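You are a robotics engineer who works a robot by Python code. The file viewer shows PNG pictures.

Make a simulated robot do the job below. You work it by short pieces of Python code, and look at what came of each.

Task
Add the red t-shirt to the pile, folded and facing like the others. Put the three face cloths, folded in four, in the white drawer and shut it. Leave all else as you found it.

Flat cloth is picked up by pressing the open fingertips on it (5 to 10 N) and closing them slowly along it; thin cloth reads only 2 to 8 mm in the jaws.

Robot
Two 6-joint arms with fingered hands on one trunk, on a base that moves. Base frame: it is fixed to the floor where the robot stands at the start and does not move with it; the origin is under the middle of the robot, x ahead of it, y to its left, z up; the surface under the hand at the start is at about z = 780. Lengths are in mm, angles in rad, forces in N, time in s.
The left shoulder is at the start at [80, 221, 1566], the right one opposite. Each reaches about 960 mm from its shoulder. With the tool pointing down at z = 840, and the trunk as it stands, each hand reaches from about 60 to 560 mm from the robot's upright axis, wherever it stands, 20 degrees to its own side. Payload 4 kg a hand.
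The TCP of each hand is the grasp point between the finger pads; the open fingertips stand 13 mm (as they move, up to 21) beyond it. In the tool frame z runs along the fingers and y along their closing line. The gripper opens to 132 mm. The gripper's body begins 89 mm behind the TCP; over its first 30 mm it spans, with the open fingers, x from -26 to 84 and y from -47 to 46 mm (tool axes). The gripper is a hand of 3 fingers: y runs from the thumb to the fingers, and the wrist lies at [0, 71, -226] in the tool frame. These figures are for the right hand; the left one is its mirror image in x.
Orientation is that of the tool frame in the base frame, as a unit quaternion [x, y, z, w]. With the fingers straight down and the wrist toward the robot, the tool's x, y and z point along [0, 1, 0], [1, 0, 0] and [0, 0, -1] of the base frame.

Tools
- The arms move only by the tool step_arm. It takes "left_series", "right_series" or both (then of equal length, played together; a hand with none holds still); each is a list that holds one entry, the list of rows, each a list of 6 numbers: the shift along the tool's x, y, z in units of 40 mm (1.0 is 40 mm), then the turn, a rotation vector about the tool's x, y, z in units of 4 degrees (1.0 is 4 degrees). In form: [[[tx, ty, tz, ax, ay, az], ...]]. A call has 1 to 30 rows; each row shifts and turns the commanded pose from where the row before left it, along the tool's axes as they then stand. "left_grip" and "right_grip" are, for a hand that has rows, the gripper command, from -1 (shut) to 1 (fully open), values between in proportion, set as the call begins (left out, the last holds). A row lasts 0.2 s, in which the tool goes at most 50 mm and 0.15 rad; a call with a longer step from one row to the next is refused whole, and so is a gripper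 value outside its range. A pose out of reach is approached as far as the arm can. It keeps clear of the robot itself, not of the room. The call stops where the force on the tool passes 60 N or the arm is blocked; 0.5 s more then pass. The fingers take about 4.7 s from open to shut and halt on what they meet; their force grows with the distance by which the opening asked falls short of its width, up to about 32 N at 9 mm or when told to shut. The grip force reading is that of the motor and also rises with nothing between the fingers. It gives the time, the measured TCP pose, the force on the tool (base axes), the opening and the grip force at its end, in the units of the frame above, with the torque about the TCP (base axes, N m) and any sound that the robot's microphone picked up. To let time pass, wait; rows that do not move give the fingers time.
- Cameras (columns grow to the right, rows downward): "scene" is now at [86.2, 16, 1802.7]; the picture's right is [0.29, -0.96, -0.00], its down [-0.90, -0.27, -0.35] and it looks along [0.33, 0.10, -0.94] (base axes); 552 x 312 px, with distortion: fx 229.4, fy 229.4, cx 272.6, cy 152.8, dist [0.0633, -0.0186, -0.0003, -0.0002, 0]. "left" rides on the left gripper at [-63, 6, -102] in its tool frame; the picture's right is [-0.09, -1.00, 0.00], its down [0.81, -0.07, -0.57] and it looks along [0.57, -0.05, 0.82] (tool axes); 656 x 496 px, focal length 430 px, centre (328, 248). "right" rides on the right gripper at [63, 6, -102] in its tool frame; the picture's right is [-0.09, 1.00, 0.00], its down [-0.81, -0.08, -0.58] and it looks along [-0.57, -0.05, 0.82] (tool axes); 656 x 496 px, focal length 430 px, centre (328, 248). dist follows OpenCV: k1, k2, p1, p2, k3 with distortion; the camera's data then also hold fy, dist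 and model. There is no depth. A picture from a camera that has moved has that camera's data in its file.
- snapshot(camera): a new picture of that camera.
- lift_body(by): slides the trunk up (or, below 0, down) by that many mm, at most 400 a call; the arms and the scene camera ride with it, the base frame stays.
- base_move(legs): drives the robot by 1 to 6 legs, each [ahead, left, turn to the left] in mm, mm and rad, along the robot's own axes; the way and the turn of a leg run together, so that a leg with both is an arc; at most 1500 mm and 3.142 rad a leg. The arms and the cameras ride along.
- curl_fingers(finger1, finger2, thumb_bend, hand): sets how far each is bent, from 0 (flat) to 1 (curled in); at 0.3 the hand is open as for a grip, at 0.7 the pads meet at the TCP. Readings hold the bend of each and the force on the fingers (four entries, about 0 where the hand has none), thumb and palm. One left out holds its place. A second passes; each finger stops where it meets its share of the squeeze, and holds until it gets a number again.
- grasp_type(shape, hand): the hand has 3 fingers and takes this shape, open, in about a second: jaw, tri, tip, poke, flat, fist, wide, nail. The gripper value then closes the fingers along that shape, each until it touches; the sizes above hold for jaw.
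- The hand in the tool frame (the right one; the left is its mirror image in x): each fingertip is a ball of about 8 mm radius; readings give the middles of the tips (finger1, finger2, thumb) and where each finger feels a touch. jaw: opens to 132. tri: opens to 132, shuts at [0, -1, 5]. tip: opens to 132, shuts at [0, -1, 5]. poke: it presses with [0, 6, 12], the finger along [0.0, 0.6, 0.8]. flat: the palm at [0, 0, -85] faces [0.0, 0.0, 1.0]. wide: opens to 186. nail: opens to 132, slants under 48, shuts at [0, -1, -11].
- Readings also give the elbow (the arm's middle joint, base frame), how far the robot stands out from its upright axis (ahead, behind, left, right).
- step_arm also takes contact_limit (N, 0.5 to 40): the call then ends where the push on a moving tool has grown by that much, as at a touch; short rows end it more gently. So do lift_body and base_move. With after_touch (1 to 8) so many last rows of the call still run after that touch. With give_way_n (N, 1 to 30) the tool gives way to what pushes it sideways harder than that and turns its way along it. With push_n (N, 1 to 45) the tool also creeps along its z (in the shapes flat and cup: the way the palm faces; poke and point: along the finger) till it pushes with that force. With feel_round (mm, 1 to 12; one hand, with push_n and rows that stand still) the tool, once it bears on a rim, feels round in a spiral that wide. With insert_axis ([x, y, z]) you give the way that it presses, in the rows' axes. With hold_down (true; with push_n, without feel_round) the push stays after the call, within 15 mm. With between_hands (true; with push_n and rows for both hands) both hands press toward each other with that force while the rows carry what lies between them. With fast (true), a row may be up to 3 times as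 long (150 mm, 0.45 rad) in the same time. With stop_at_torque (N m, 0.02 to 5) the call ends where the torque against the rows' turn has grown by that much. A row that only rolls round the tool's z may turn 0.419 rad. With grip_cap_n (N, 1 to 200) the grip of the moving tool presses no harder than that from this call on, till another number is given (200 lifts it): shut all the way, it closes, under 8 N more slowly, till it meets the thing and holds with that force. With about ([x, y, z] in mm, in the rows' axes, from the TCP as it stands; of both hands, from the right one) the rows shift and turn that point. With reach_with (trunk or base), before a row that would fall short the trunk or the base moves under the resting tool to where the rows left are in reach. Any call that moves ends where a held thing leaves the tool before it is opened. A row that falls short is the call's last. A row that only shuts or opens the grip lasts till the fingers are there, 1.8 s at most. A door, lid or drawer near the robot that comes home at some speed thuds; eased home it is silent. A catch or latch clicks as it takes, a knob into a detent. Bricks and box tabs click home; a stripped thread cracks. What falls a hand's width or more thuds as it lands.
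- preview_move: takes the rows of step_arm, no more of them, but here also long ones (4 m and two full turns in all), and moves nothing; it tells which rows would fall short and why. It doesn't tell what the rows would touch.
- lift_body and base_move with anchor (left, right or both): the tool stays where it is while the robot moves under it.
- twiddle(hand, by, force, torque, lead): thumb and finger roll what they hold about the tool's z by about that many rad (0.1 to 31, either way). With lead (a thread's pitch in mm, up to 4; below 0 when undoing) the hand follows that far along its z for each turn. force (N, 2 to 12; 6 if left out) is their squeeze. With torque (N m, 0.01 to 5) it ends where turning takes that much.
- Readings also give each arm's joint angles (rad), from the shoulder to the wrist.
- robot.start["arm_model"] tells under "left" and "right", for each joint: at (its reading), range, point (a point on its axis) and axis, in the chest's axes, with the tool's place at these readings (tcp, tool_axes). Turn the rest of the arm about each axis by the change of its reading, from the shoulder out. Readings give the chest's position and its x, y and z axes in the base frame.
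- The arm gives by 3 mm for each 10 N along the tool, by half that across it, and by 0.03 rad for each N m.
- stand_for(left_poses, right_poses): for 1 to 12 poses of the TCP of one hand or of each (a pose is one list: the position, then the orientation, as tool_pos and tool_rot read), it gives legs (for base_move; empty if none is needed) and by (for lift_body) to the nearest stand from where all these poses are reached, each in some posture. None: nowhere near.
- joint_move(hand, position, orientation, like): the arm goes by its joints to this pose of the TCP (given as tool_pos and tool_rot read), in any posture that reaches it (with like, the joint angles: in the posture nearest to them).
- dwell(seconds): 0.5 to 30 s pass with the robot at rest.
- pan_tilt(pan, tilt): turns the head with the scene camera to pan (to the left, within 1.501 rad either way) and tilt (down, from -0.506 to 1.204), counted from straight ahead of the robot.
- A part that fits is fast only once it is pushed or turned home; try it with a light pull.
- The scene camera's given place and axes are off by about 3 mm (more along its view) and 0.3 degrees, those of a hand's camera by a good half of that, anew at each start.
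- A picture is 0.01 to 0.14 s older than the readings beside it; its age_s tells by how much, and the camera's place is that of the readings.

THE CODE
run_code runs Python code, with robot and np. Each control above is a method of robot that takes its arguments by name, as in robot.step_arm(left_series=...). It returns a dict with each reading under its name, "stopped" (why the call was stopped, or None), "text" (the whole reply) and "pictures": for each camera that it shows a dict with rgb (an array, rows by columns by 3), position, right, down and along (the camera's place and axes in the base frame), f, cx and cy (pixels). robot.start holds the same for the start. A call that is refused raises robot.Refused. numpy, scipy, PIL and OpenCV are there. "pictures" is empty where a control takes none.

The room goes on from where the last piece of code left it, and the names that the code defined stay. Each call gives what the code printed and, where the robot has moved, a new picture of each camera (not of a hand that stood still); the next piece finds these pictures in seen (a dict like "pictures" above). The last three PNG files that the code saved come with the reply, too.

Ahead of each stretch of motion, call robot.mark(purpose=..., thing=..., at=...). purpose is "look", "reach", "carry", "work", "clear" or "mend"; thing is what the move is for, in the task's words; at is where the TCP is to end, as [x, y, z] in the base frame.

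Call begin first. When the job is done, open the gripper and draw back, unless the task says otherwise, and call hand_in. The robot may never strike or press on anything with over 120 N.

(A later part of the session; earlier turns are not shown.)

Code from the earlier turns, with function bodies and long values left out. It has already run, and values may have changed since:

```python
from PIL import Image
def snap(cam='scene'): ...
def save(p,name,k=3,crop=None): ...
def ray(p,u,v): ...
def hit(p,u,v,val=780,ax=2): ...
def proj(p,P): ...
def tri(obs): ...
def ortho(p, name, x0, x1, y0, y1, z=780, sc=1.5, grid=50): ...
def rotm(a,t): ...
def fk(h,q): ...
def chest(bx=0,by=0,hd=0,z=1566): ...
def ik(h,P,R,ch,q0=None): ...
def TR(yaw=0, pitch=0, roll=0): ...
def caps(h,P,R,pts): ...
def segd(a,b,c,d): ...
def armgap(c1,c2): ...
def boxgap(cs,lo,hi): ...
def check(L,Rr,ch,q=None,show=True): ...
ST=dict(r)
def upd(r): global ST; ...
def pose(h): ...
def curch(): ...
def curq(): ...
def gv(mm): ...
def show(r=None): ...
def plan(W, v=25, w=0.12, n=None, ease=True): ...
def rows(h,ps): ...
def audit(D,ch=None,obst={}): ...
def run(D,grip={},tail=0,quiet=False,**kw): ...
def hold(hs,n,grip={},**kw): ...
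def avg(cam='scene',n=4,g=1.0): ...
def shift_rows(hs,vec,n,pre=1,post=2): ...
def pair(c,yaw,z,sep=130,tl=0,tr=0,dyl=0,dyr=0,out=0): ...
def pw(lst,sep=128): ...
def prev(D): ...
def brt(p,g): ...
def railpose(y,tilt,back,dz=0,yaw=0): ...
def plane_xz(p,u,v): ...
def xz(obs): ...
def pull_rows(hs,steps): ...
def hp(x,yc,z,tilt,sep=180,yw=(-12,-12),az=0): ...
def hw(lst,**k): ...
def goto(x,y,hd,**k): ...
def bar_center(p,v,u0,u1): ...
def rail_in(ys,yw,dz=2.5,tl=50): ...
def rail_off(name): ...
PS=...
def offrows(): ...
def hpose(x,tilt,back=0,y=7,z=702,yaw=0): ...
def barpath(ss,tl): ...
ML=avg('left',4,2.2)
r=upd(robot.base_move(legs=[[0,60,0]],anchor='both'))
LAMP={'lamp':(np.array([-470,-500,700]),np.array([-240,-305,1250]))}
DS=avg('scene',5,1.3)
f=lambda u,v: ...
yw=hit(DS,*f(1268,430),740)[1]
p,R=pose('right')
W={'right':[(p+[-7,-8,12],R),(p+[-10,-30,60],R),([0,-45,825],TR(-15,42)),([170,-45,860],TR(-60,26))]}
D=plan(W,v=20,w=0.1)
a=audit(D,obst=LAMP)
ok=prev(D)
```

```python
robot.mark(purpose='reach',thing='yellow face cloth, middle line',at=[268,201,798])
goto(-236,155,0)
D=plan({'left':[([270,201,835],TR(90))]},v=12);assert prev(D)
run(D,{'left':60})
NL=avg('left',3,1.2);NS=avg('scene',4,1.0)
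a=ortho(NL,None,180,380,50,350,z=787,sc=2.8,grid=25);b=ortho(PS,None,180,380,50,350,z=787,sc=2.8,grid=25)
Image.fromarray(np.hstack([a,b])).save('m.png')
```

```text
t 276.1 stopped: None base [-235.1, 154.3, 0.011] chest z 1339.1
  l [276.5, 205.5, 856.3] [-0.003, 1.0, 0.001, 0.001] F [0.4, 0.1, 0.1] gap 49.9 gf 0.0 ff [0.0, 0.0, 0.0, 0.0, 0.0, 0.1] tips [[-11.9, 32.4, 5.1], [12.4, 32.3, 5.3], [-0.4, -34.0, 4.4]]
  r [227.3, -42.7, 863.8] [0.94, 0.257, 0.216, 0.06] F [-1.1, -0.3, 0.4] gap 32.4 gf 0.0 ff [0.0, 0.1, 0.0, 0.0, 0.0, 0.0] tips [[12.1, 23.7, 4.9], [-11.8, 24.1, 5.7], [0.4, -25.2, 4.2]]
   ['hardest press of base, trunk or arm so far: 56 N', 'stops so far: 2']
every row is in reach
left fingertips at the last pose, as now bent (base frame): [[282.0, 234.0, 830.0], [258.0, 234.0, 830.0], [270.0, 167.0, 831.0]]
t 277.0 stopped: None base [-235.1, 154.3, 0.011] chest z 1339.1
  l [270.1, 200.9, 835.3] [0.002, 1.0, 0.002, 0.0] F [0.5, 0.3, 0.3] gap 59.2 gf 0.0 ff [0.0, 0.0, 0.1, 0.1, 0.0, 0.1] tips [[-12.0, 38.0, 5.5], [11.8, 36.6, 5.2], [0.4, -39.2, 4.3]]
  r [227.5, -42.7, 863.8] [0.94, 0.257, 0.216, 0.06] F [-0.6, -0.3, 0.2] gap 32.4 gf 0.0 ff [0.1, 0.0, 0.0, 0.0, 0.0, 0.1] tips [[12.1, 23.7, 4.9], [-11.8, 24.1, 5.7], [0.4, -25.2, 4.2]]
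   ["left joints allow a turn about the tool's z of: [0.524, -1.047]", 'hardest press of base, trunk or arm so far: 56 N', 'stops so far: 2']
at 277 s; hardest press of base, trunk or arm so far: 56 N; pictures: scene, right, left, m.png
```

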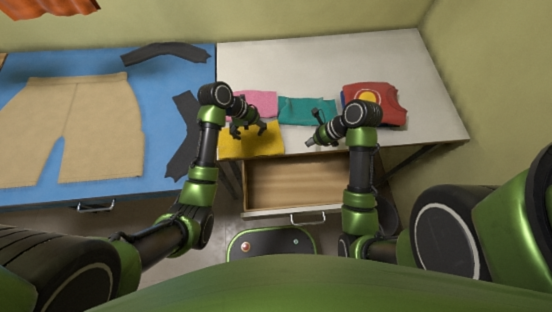

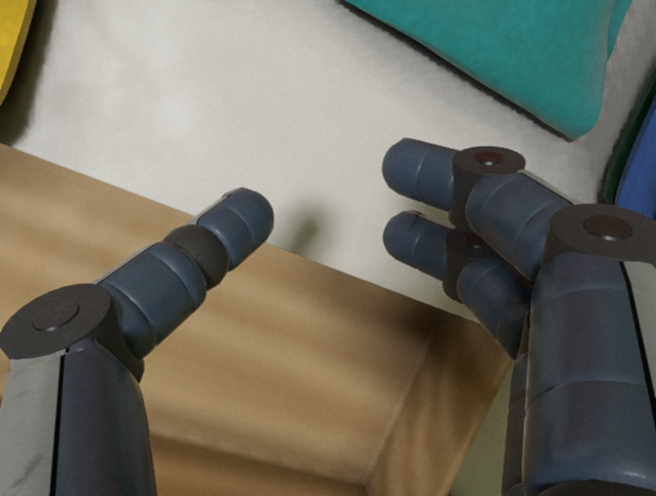

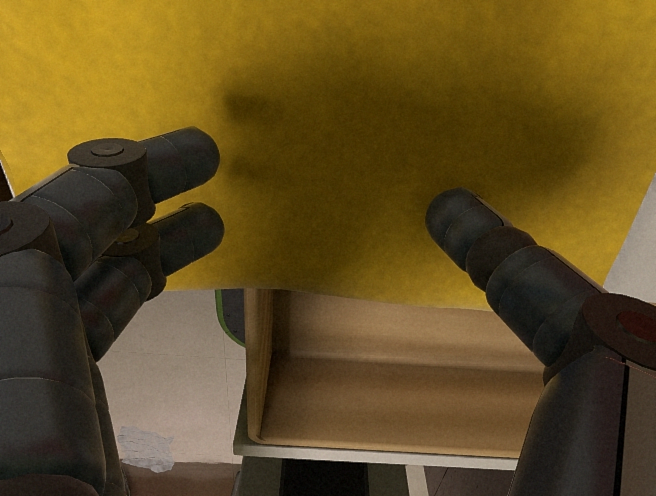

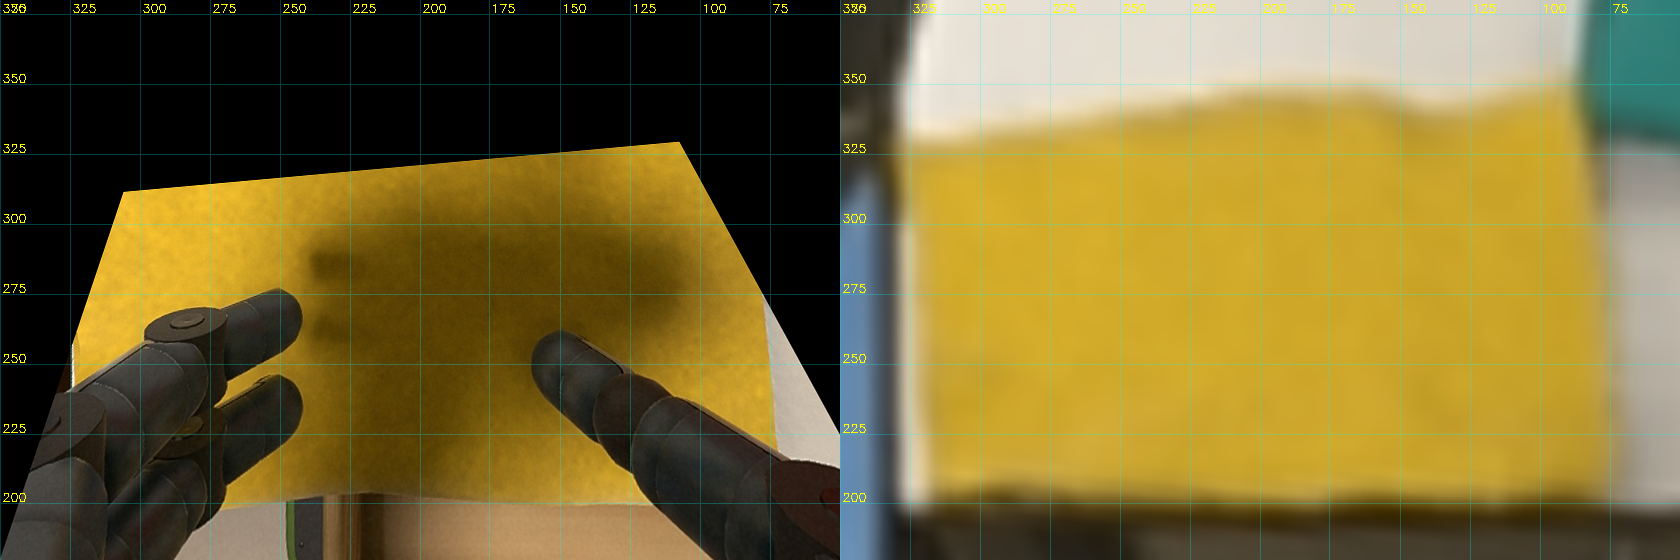

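```python
D=plan({'left':[([268,201,801],TR(94))]},v=10);run(D,quiet=True)
hold(['left'],4,push_n=7,quiet=True)
hold(['left'],12,{'left':0},push_n=7,grip_cap_n=200)
robot.mark(purpose='carry',thing='yellow face cloth to the white drawer',at=[100,110,690])
D=plan({'left':[([268,201,850],TR(93,3)),([262,200,925],TR(90,10))]},v=15);a=audit(D);assert prev(D)
run(D)
N2=avg('scene',4,1.1);save(N2,'n2.png',9,(190,70,350,200))
```

```text
t 285.0 stopped: None base [-235.1, 154.3, 0.011] chest z 1339.1
  l [268.8, 201.2, 799.2] [-0.038, 0.999, -0.001, 0.001] F [0.3, 1.3, 6.6] gap 7.9 gf 32.0 ff [0.0, 0.0, 0.1, 0.0, 0.0, 0.0] tips [[-11.7, 12.8, 5.2], [11.7, 11.0, 4.7], [0.0, -9.2, 3.2]]
  r [227.3, -42.6, 864.0] [0.94, 0.257, 0.216, 0.06] F [-0.5, -0.2, 0.6] gap 32.4 gf 0.1 ff [0.0, 0.2, 0.0, 0.0, 0.1, 0.0] tips [[12.1, 23.7, 4.9], [-11.8, 24.1, 5.7], [0.4, -25.2, 4.2]]
   ["left joints allow a turn about the tool's z of: [0.698, -0.873]", 'hardest press of base, trunk or arm so far: 56 N', 'stops so far: 2']
audit n=11 {'err': 0.0, 'mg': 0.03, 'gap': 146.33, 'rail': 274.12, 'tab': 42.0, 'dq': 0.04} {'left': array([-0.27,  0.16,  2.04,  0.64, -1.78,  2.05]), 'right': array([ 0.12, -0.11,  2.15,  0.65, -1.98,  1.07])}
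every row is in reach
left fingertips at the last pose, as now bent (base frame): [[274.0, 212.0, 919.0], [250.0, 211.0, 915.0], [262.0, 191.0, 919.0]]
t 287.8 stopped: None base [-235.1, 154.3, 0.011] chest z 1339.1
  l [261.7, 200.1, 921.7] [0.001, 0.996, -0.001, 0.084] F [0.0, 0.5, -0.8] gap 7.7 gf 31.8 ff [0.1, 0.1, 0.1, 0.1, 0.0, 0.0] tips [[-11.7, 12.8, 5.2], [12.3, 11.0, 4.4], [0.0, -9.2, 3.2]]
  r [227.6, -42.7, 863.8] [0.94, 0.257, 0.216, 0.06] F [-0.4, -0.3, 0.5] gap 32.4 gf 0.0 ff [0.1, 0.1, 0.0, 0.1, 0.0, 0.0] tips [[12.1, 23.7, 4.9], [-11.8, 24.1, 5.7], [0.4, -25.2, 4.2]]
   ["left joints allow a turn about the tool's z of: [0.349, -1.047]", 'hardest press of base, trunk or arm so far: 56 N', 'stops so far: 2']
at 289 s; hardest press of base, trunk or arm so far: 56 N; pictures: scene, left, n2.png
```

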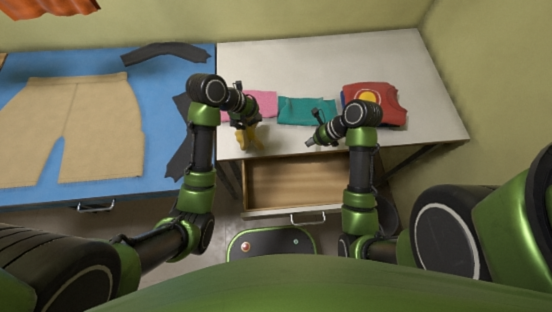

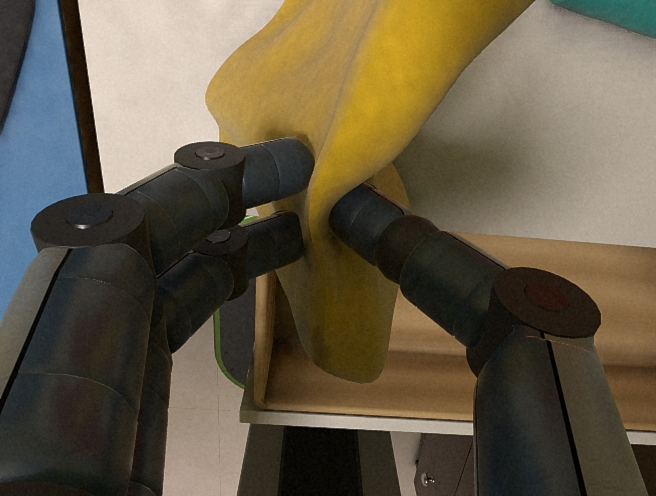

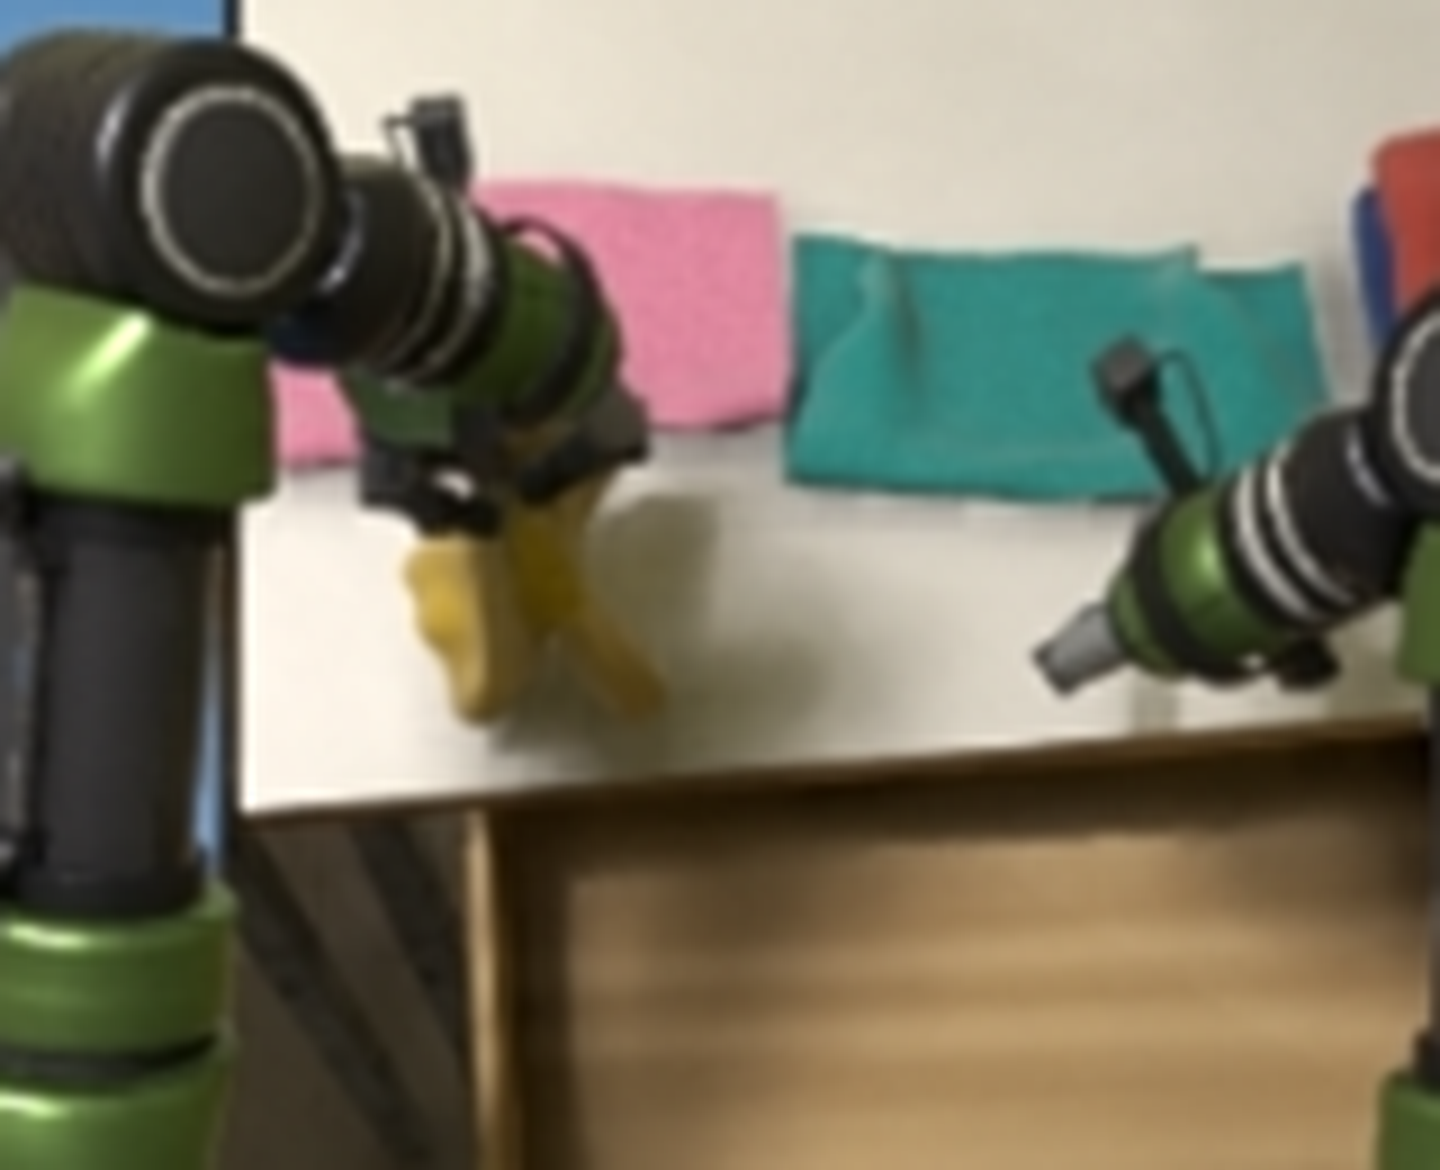

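```python
DRW={'front':(np.array([-14,-240,650]),np.array([14,254,752])),'wallL':(np.array([0,229,650]),np.array([205,243,741])),'wallR':(np.array([0,-229,650]),np.array([205,-215,741]))}
def pts_clear(D,h):
    # finer check of hand points against table edge and drawer
    sx=1 if h=='right' else -1
    loc=[((sx*68,6,-104),18),((12,52,-35),12),((-12,52,-35),12),((0,-52,-35),12),((12,50,-70),12),((-12,50,-70),12),((0,-50,-70),12),((0,0,-110),40),((0,10,5),10),((0,-10,5),10)]
    B=dict(DRW);B['table']=(np.array([203,-630,752]),np.array([805,330,780]));B['floor']=(np.array([0,-229,600]),np.array([400,243,658]))
    o={}
    for P,R in D[h]:
        for l,r in loc:
            X=P+R@np.array(l,float)
            for k,(lo,hi) in B.items(): o[k]=min(o.get(k,999),np.linalg.norm(np.maximum(0,np.maximum(lo-X,X-hi)))-r)
    print({k:round(v) for k,v in o.items()});return min(o.values())
WL=[([125,190,912],TR(90,12)),([100,185,800],TR(90,4)),([98,165,756],TR(90,2,3)),([98,105,728],TR(90,2,12)),([98,20,703],TR(90,2,20)),([98,-33,687],TR(90,2,24))]
WR=[([240,-130,890],TR(-62,24)),([270,-230,915],TR(-65,24)),([275,-250,920],TR(-65,24)),([280,-265,920],TR(-65,24)),([280,-270,920],TR(-65,24)),([280,-270,920],TR(-65,24))]
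D=plan({'left':WL,'right':WR},v=20,w=0.1);a=audit(D,obst=LAMP);c=pts_clear(D,'left');ok=prev(D)
```

```text
short right 2 [229. -65. 871.] [ 0.19 -0.1   2.15  0.66 -2.01  1.04] 5
  short right 3 [231. -77. 875.] [ 0.22 -0.1   2.15  0.66 -2.01  1.03] 9
  short right 4 [233. -90. 879.] [ 0.25 -0.09  2.15  0.67 -2.01  1.01] 14
  short right 5 [ 235. -103.  882.] [ 0.28 -0.09  2.15  0.67 -2.01  1.  ] 19
  short right 6 [ 238. -117.  886.] [ 0.31 -0.08  2.14  0.67 -2.01  0.98] 23
  short right 7 [ 240. -131.  890.] [ 0.35 -0.07  2.14  0.67 -2.01  0.96] 28
  short right 8 [ 244. -147.  895.] [ 0.38 -0.05  2.13  0.68 -2.01  0.94] 33
  short right 9 [ 249. -166.  899.] [ 0.42 -0.03  2.11  0.68 -2.01  0.92] 37
  short right 10 [ 256. -185.  904.] [ 0.46 -0.    2.08  0.69 -2.01  0.9 ] 42
  short right 11 [ 262. -203.  909.] [ 0.5   0.03  2.05  0.69 -2.01  0.88] 45
  short right 12 [ 267. -220.  912.] [ 0.53  0.05  2.03  0.7  -2.01  0.87] 48
  short right 13 [ 270. -232.  915.] [ 0.55  0.07  2.01  0.7  -2.01  0.86] 50
  short right 14 [ 273. -241.  918.] [ 0.57  0.09  1.99  0.7  -2.01  0.85] 53
  short right 15 [ 274. -248.  920.] [ 0.58  0.1   1.98  0.7  -2.01  0.84] 54
  short right 16 [ 276. -254.  920.] [ 0.59  0.11  1.97  0.7  -2.01  0.83] 55
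  short right 17 [ 278. -259.  920.] [ 0.59  0.12  1.95  0.7  -2.01  0.82] 55
  short right 18 [ 280. -263.  920.] [ 0.6   0.13  1.94  0.7  -2.01  0.81] 55
  short right 19 [ 280. -266.  920.] [ 0.6   0.13  1.94  0.7  -2.01  0.81] 56
  short right 20 [ 280. -267.  920.] [ 0.61  0.14  1.94  0.7  -2.01  0.81] 56
  short right 21 [ 280. -269.  920.] [ 0.61  0.14  1.93  0.7  -2.01  0.8 ] 56
  short right 22 [ 280. -270.  920.] [ 0.61  0.14  1.93  0.7  -2.01  0.8 ] 56
  short right 23 [ 280. -270.  920.] [ 0.61  0.14  1.93  0.7  -2.01  0.8 ] 56
  short right 24 [ 280. -270.  920.] [ 0.61  0.14  1.93  0.7  -2.01  0.8 ] 56
  short right 25 [ 280. -270.  920.] [ 0.61  0.14  1.93  0.7  -2.01  0.8 ] 56
  short right 26 [ 280. -270.  920.] [ 0.61  0.14  1.93  0.7  -2.01  0.8 ] 56
  short right 27 [ 280. -270.  920.] [ 0.61  0.14  1.93  0.7  -2.01  0.8 ] 56
audit n=28 {'err': 56.37, 'mg': 0.0, 'gap': 67.98, 'rail': 283.94, 'tab': 20.2, 'dq': 0.11, 'lamp': 179.13} {'left': array([-1.06,  0.36,  1.09,  0.12, -1.19,  2.57]), 'right': array([ 0.61,  0.14,  1.93,  0.7 , -2.01,  0.8 ])}
{'front': 48, 'wallL': 40, 'wallR': 96, 'table': 23, 'floor': 10}
right hand would fall short: row 3, 4, 5, 6, 7, 8, 9, 10, 11, 12, 13, 14, 15, 17, 22 (row 3: joint 5 at its end (1 is at the shoulder); short by 8.0 mm and 0.0 rad; the last pose is in reach with the trunk moved by 150.0 mm; with reach_with the robot looks for a place from which the rows are in reach)
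left fingertips at the last pose, as now bent (base frame): [[110.0, -20.0, 687.0], [86.0, -21.0, 686.0], [98.0, -40.0, 679.0]]
right fingertips at the last pose, as now bent (base frame): [[301.0, -286.0, 924.0], [281.0, -297.0, 915.0], [272.0, -247.0, 912.0]]
at 289 s; hardest press of base, trunk or arm so far: 56 N; pictures: scene
```

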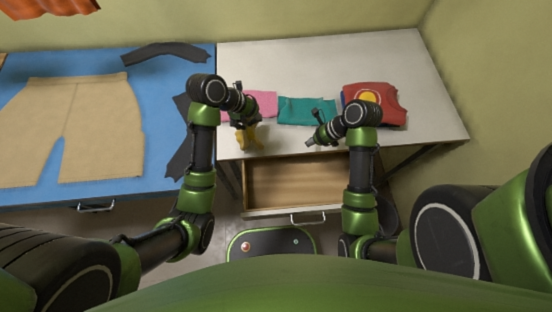

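```python
WR=[([245,-110,880],TR(-78,28)),([275,-190,895],TR(-88,28)),([280,-215,898],TR(-90,28)),([282,-228,900],TR(-90,28)),([282,-230,900],TR(-90,28)),([282,-230,900],TR(-90,28))]
D=plan({'left':WL,'right':WR},v=19,w=0.1);a=audit(D,obst=LAMP);ok=prev(D)
if ok and a['gap']>15:
    run(D)
    N3=avg('scene',4,1.1);save(N3,'n3.png',10,(225,130,375,230))
```

```text
audit n=29 {'err': 0.0, 'mg': 0.03, 'gap': 69.46, 'rail': 283.64, 'tab': 20.2, 'dq': 0.1, 'lamp': 178.61} {'left': array([-1.06,  0.36,  1.09,  0.12, -1.19,  2.57]), 'right': array([ 0.62,  0.13,  1.93,  0.92, -1.97,  1.19])}
every row is in reach
left fingertips at the last pose, as now bent (base frame): [[110.0, -20.0, 687.0], [86.0, -21.0, 687.0], [98.0, -40.0, 680.0]]
right fingertips at the last pose, as now bent (base frame): [[295.0, -254.0, 901.0], [273.0, -254.0, 890.0], [283.0, -205.0, 897.0]]
t 295.4 stopped: None base [-235.1, 154.4, 0.011] chest z 1339.1
  l [98.2, -33.4, 688.3] [0.002, 0.977, 0.211, 0.019] F [0.9, 2.5, 5.8] gap 8.3 gf 31.8 ff [0.0, 0.0, 0.0, 0.0, 0.0, 0.0] tips [[-11.7, 12.8, 5.2], [11.9, 11.3, 5.3], [0.1, -7.2, 1.5]]
  r [281.5, -229.8, 900.0] [0.97, 0.0, 0.241, -0.002] F [-1.3, 0.4, 0.0] gap 32.4 gf 0.0 ff [0.1, 0.0, 0.1, 0.0, 0.1, 0.1] tips [[12.1, 23.7, 4.9], [-11.8, 24.1, 5.7], [0.4, -25.2, 4.2]]
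   ["left joints allow a turn about the tool's z of: [1.222, -0.349]", "right joints allow a turn about the tool's z of: [1.745, 0.0]", 'hardest press of base, trunk or arm so far: 56 N', 'stops so far: 2']
at 295 s; hardest press of base, trunk or arm so far: 56 N; pictures: scene, right, left, n3.png
```

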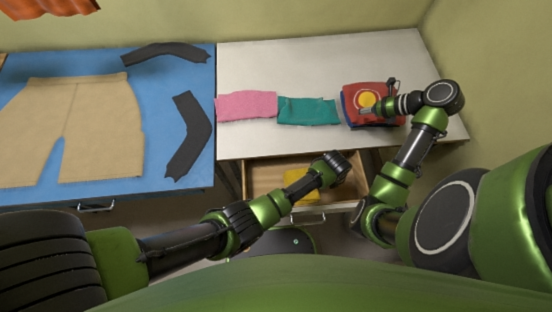

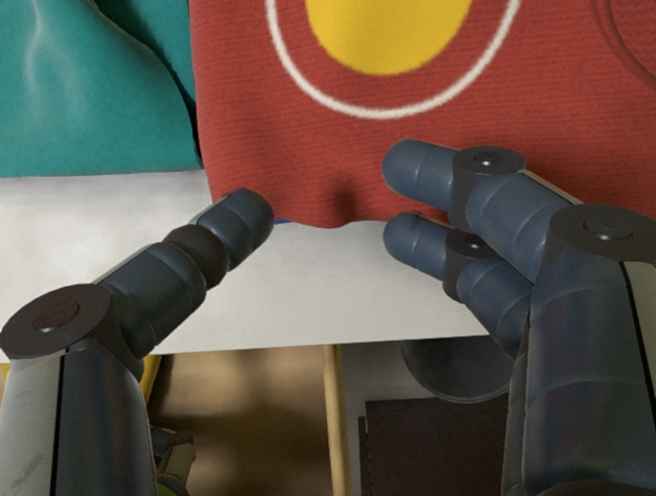

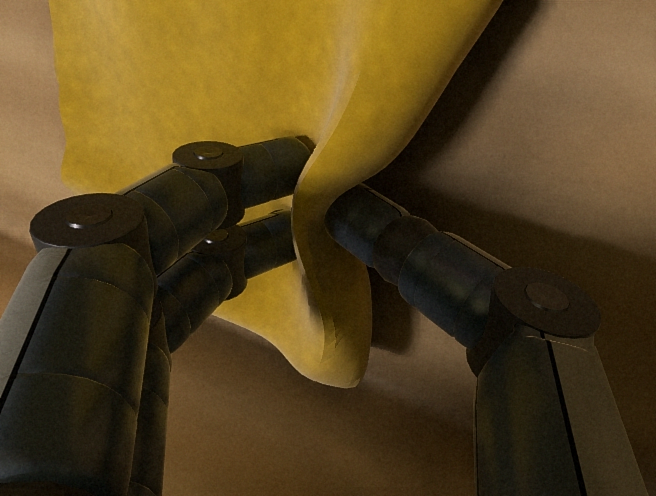

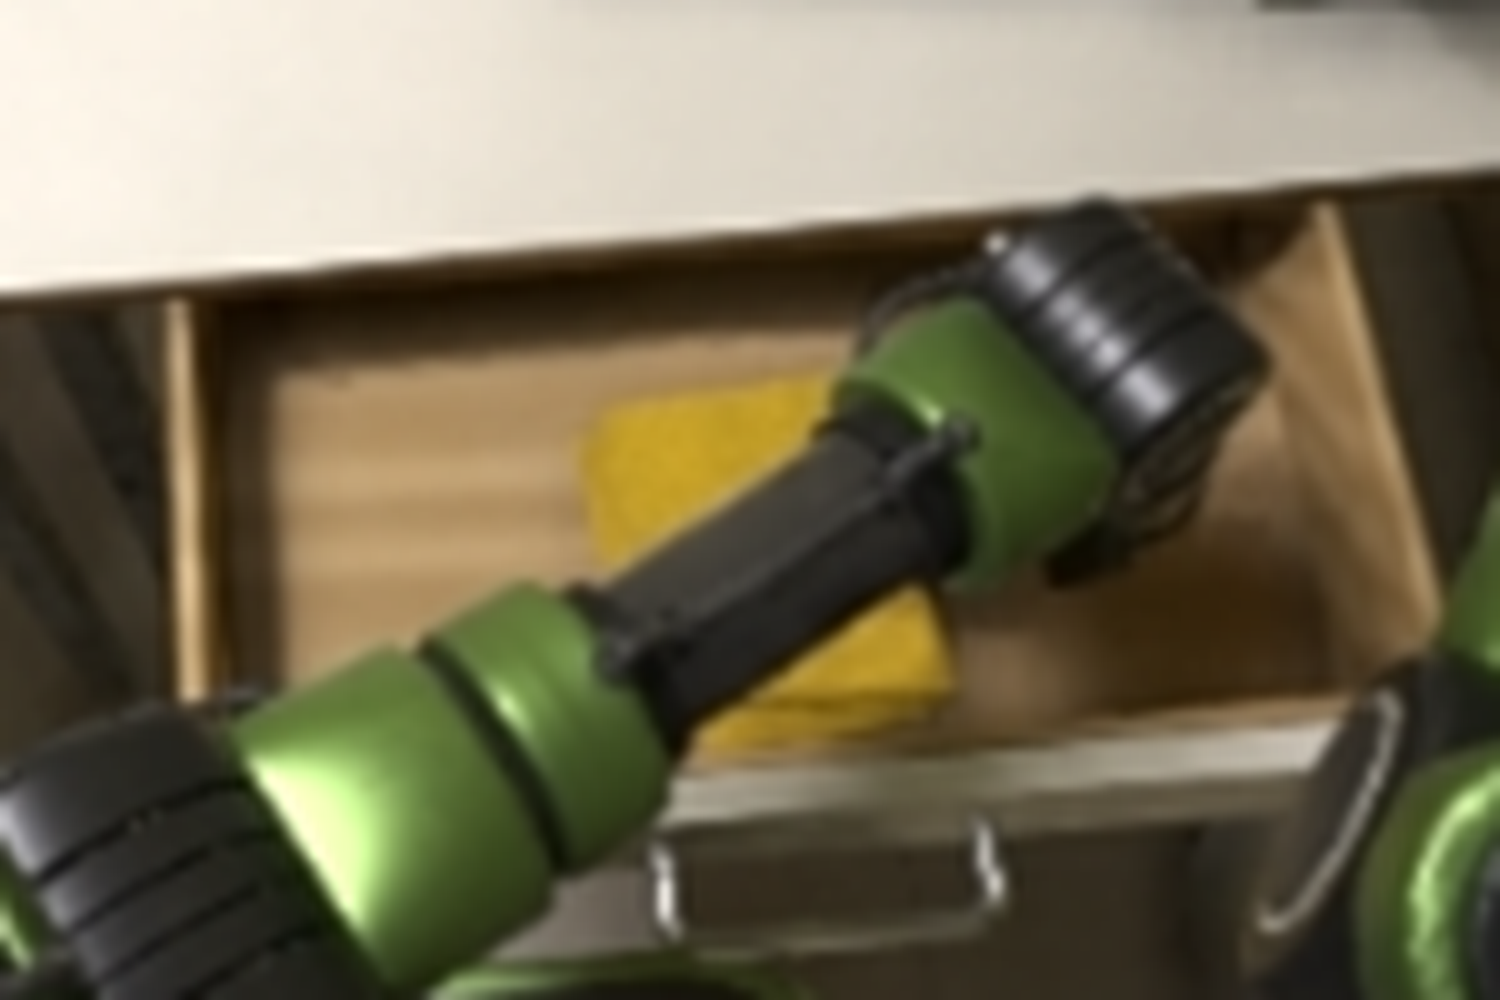

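```python
robot.mark(purpose='clear',thing='yellow face cloth',at=[150,20,850])
p,R=pose('left')
D=plan({'left':[(p+[0,-9,12],R),(p+[0,-24,55],TR(90,2,20)),([110,-10,810],TR(90,4,8)),([150,60,860],TR(90,6,0))]},v=20,w=0.1)
D['left']=[(p+[0,-1,2],R),(p+[0,-2,4],R),(p+[0,-3,6],R)]+D['left'][1:]
a=audit(D);pts_clear(D,'left');assert prev(D)
run(D,{'left':40})
N4=avg('scene',5,1.1);N4L=avg('left',3,1.4)
a=ortho(N4,None,0,220,-140,140,z=675,sc=3,grid=25);b=ortho(N4L,None,0,220,-140,140,z=675,sc=3,grid=25)
Image.fromarray(np.hstack([a,b])).save('m.png')
```

```text
audit n=16 {'err': 0.0, 'mg': 0.04, 'gap': 46.15, 'rail': 297.84, 'tab': 21.02, 'dq': 0.12} {'left': array([-0.71,  0.04,  1.99,  0.45, -1.48,  2.33]), 'right': array([ 0.62,  0.13,  1.93,  0.92, -1.97,  1.19])}
{'front': 49, 'wallL': 180, 'wallR': 82, 'table': 24, 'floor': 14}
every row is in reach
left fingertips at the last pose, as now bent (base frame): [[163.0, 73.0, 853.0], [139.0, 74.0, 851.0], [150.0, 54.0, 855.0]]
t 299.1 stopped: None base [-235.1, 154.3, 0.011] chest z 1339.1
  l [150.1, 60.6, 857.6] [0.0, 0.999, -0.002, 0.053] F [-0.1, 0.5, -0.2] gap 41.6 gf 0.0 ff [0.0, 0.0, 0.0, 0.1, 0.0, 0.1] tips [[-12.1, 28.0, 4.5], [12.9, 27.9, 5.3], [0.1, -29.8, 3.8]]
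  r [281.9, -230.2, 899.6] [0.97, 0.0, 0.241, -0.002] F [-0.8, 0.5, 0.2] gap 32.4 gf 0.1 ff [0.0, 0.1, 0.0, 0.1, 0.1, 0.1] tips [[12.1, 23.7, 4.9], [-11.8, 24.1, 5.7], [0.4, -25.2, 4.2]]
   ["left joints allow a turn about the tool's z of: [0.873, -0.524]", 'hardest press of base, trunk or arm so far: 56 N', 'stops so far: 2']
at 299 s; hardest press of base, trunk or arm so far: 56 N; pictures: scene, left, m.png
```

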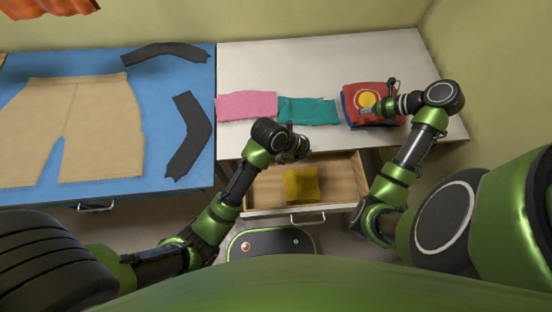

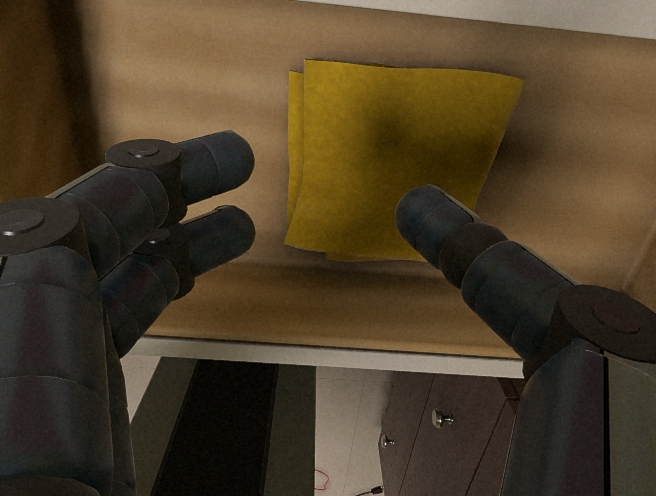

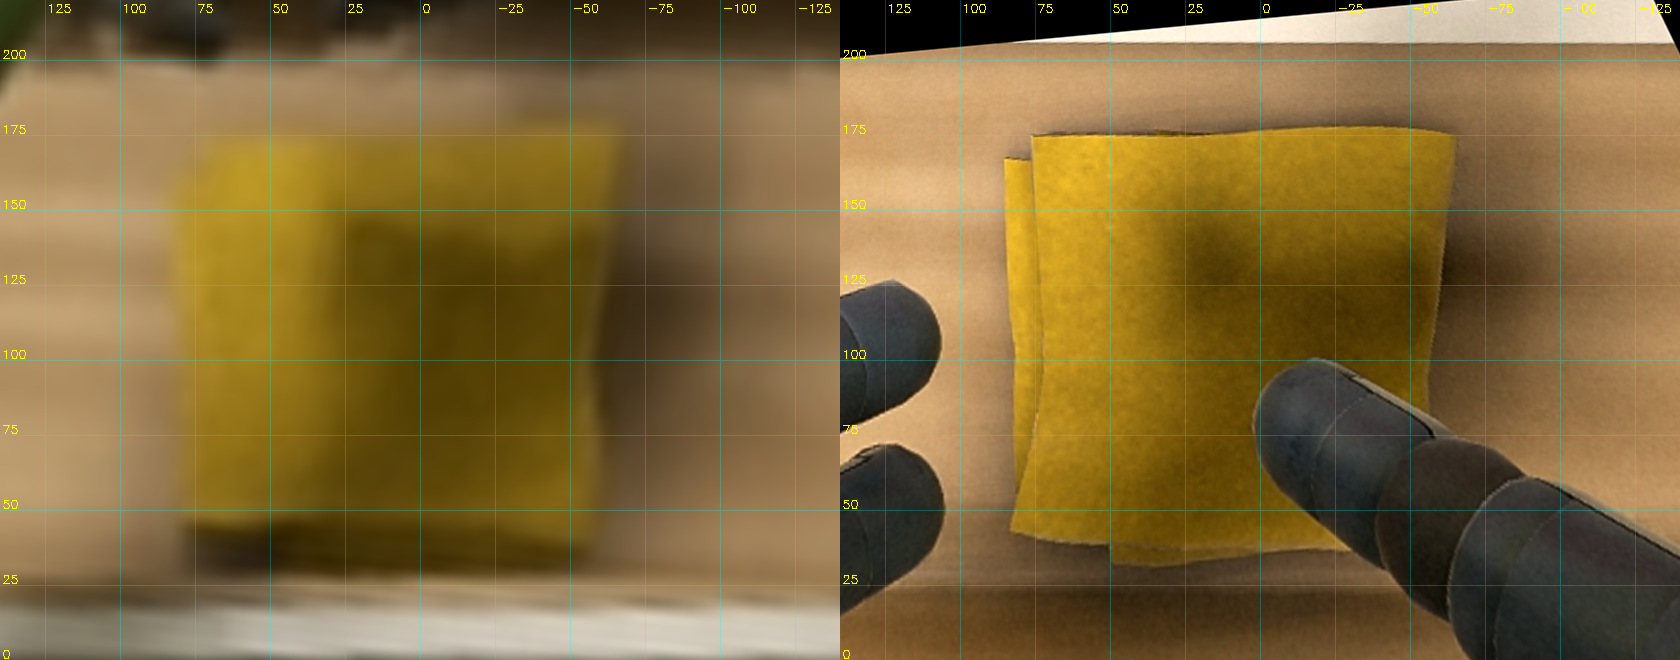

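```python
ortho(N4,'n4.png',280,540,-200,360,z=787,sc=2.8,grid=25)
robot.mark(purpose='reach',thing='pink face cloth, middle line',at=[432,202,799])
D=plan({'left':[([330,170,870],TR(90,3)),([434,202,838],TR(90))]},v=30);a=audit(D);assert prev(D)
run(D,{'left':60})
ortho(avg('left',3,1.2),'m.png',330,540,50,360,z=787,sc=3,grid=25);
```

```text
audit n=13 {'err': 0.0, 'mg': 0.04, 'gap': 180.3, 'rail': 139.75, 'tab': 76.0, 'dq': 0.15} {'left': array([-0.18,  0.65,  1.03,  0.69, -1.55,  1.77]), 'right': array([ 0.62,  0.13,  1.92,  0.92, -1.97,  1.19])}
every row is in reach
left fingertips at the last pose, as now bent (base frame): [[447.0, 230.0, 832.0], [423.0, 230.0, 832.0], [434.0, 172.0, 833.0]]
t 302.2 stopped: None base [-235.1, 154.3, 0.011] chest z 1339.1
  l [434.6, 202.0, 837.2] [0.002, 1.0, 0.001, 0.0] F [0.3, 0.2, 0.0] gap 59.9 gf 0.0 ff [0.0, 0.1, 0.0, 0.0, 0.0, 0.0] tips [[-11.9, 38.3, 5.3], [12.2, 37.5, 4.8], [-0.6, -39.0, 4.7]]
  r [281.7, -230.0, 899.8] [0.97, 0.0, 0.241, -0.002] F [-0.9, 0.9, 0.1] gap 32.4 gf 0.0 ff [0.0, 0.1, 0.1, 0.0, 0.0, 0.0] tips [[12.1, 23.7, 4.9], [-11.8, 24.1, 5.7], [0.4, -25.2, 4.2]]
   ["left joints allow a turn about the tool's z of: [0.873, -1.047]", 'hardest press of base, trunk or arm so far: 56 N', 'stops so far: 2']
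at 302 s; hardest press of base, trunk or arm so far: 56 N; pictures: scene, left, n4.png, m.png
```

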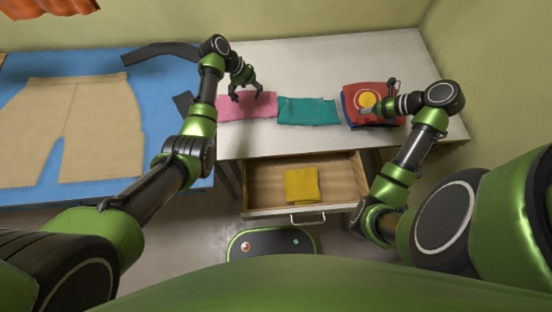

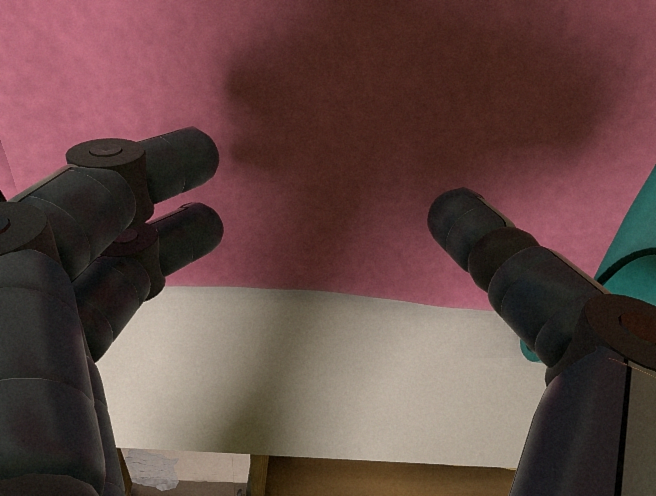

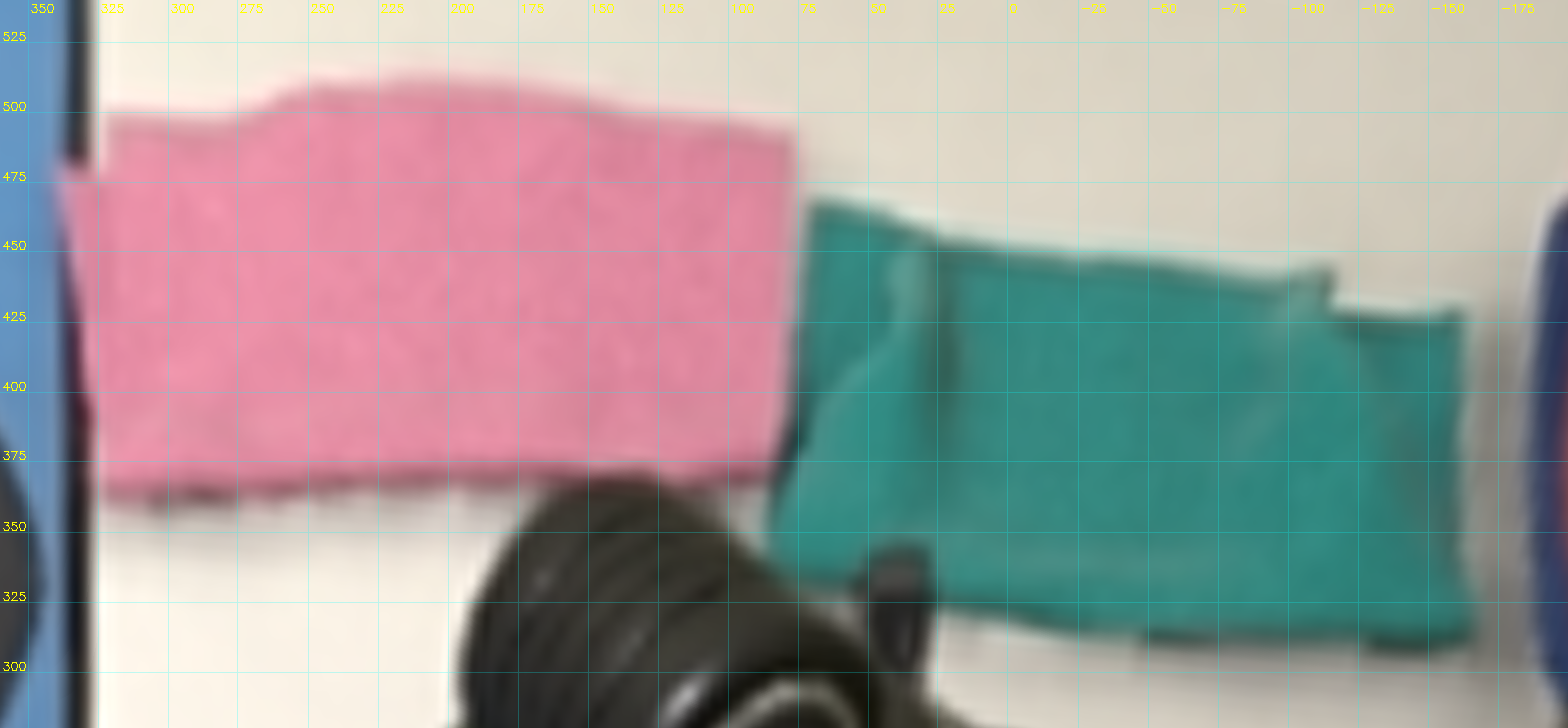

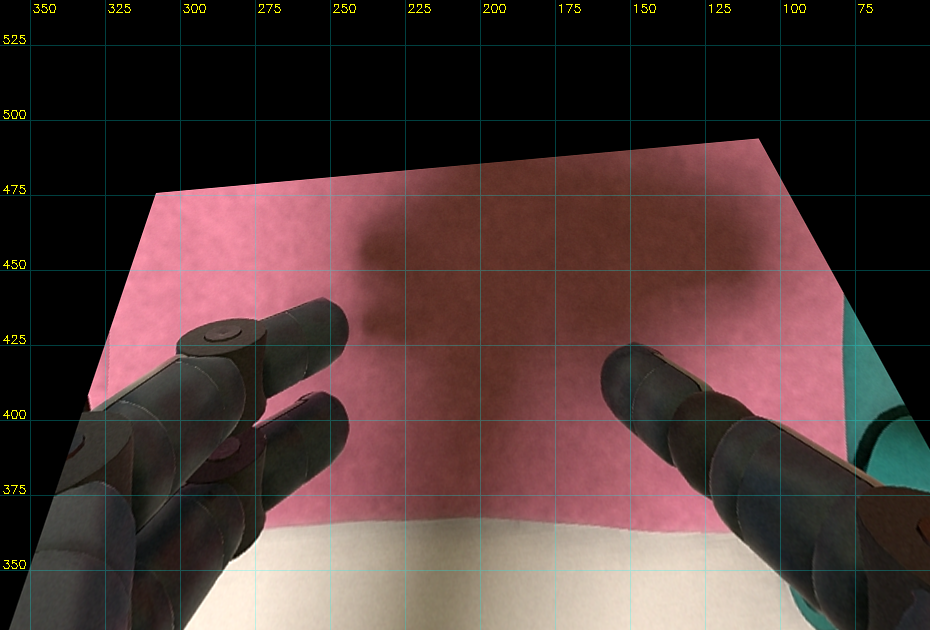

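```python
print(pose('left'),pose('right'))
p=avg('scene',3,1.0) if True else None
```

```text
(array([434.6, 202. , 837.2]), array([[-9.99992e-01,  3.99998e-03,  3.99998e-06],
       [ 3.99998e-03,  9.99990e-01,  1.99999e-03],
       [ 3.99998e-06,  1.99999e-03, -9.99998e-01]])) (array([ 281.7, -230. ,  899.8]), array([[ 8.83719976e-01,  9.64979454e-04,  4.68015035e-01],
       [-9.64979454e-04, -9.99991992e-01,  3.88394220e-03],
       [ 4.68015035e-01, -3.88394220e-03, -8.83711968e-01]]))
at 302 s; hardest press of base, trunk or arm so far: 56 N; pictures: none, as the robot has not moved
```

```python
p=avg('scene',4,1.2)
save(p,'/tmp/s.png',2.2)
ortho(p,'/tmp/o.png',-100,600,-450,400,z=780,sc=1.3)
l=avg('left',2,1.1); save(l,'/tmp/l.png',1.3)
print(DRW, LAMP)
```

```text
{'front': (array([ -14, -240,  650]), array([ 14, 254, 752])), 'wallL': (array([  0, 229, 650]), array([205, 243, 741])), 'wallR': (array([   0, -229,  650]), array([ 205, -215,  741]))} {'lamp': (array([-470, -500,  700]), array([-240, -305, 1250]))}
at 302 s; hardest press of base, trunk or arm so far: 56 N; pictures: s.png, o.png, l.png
```

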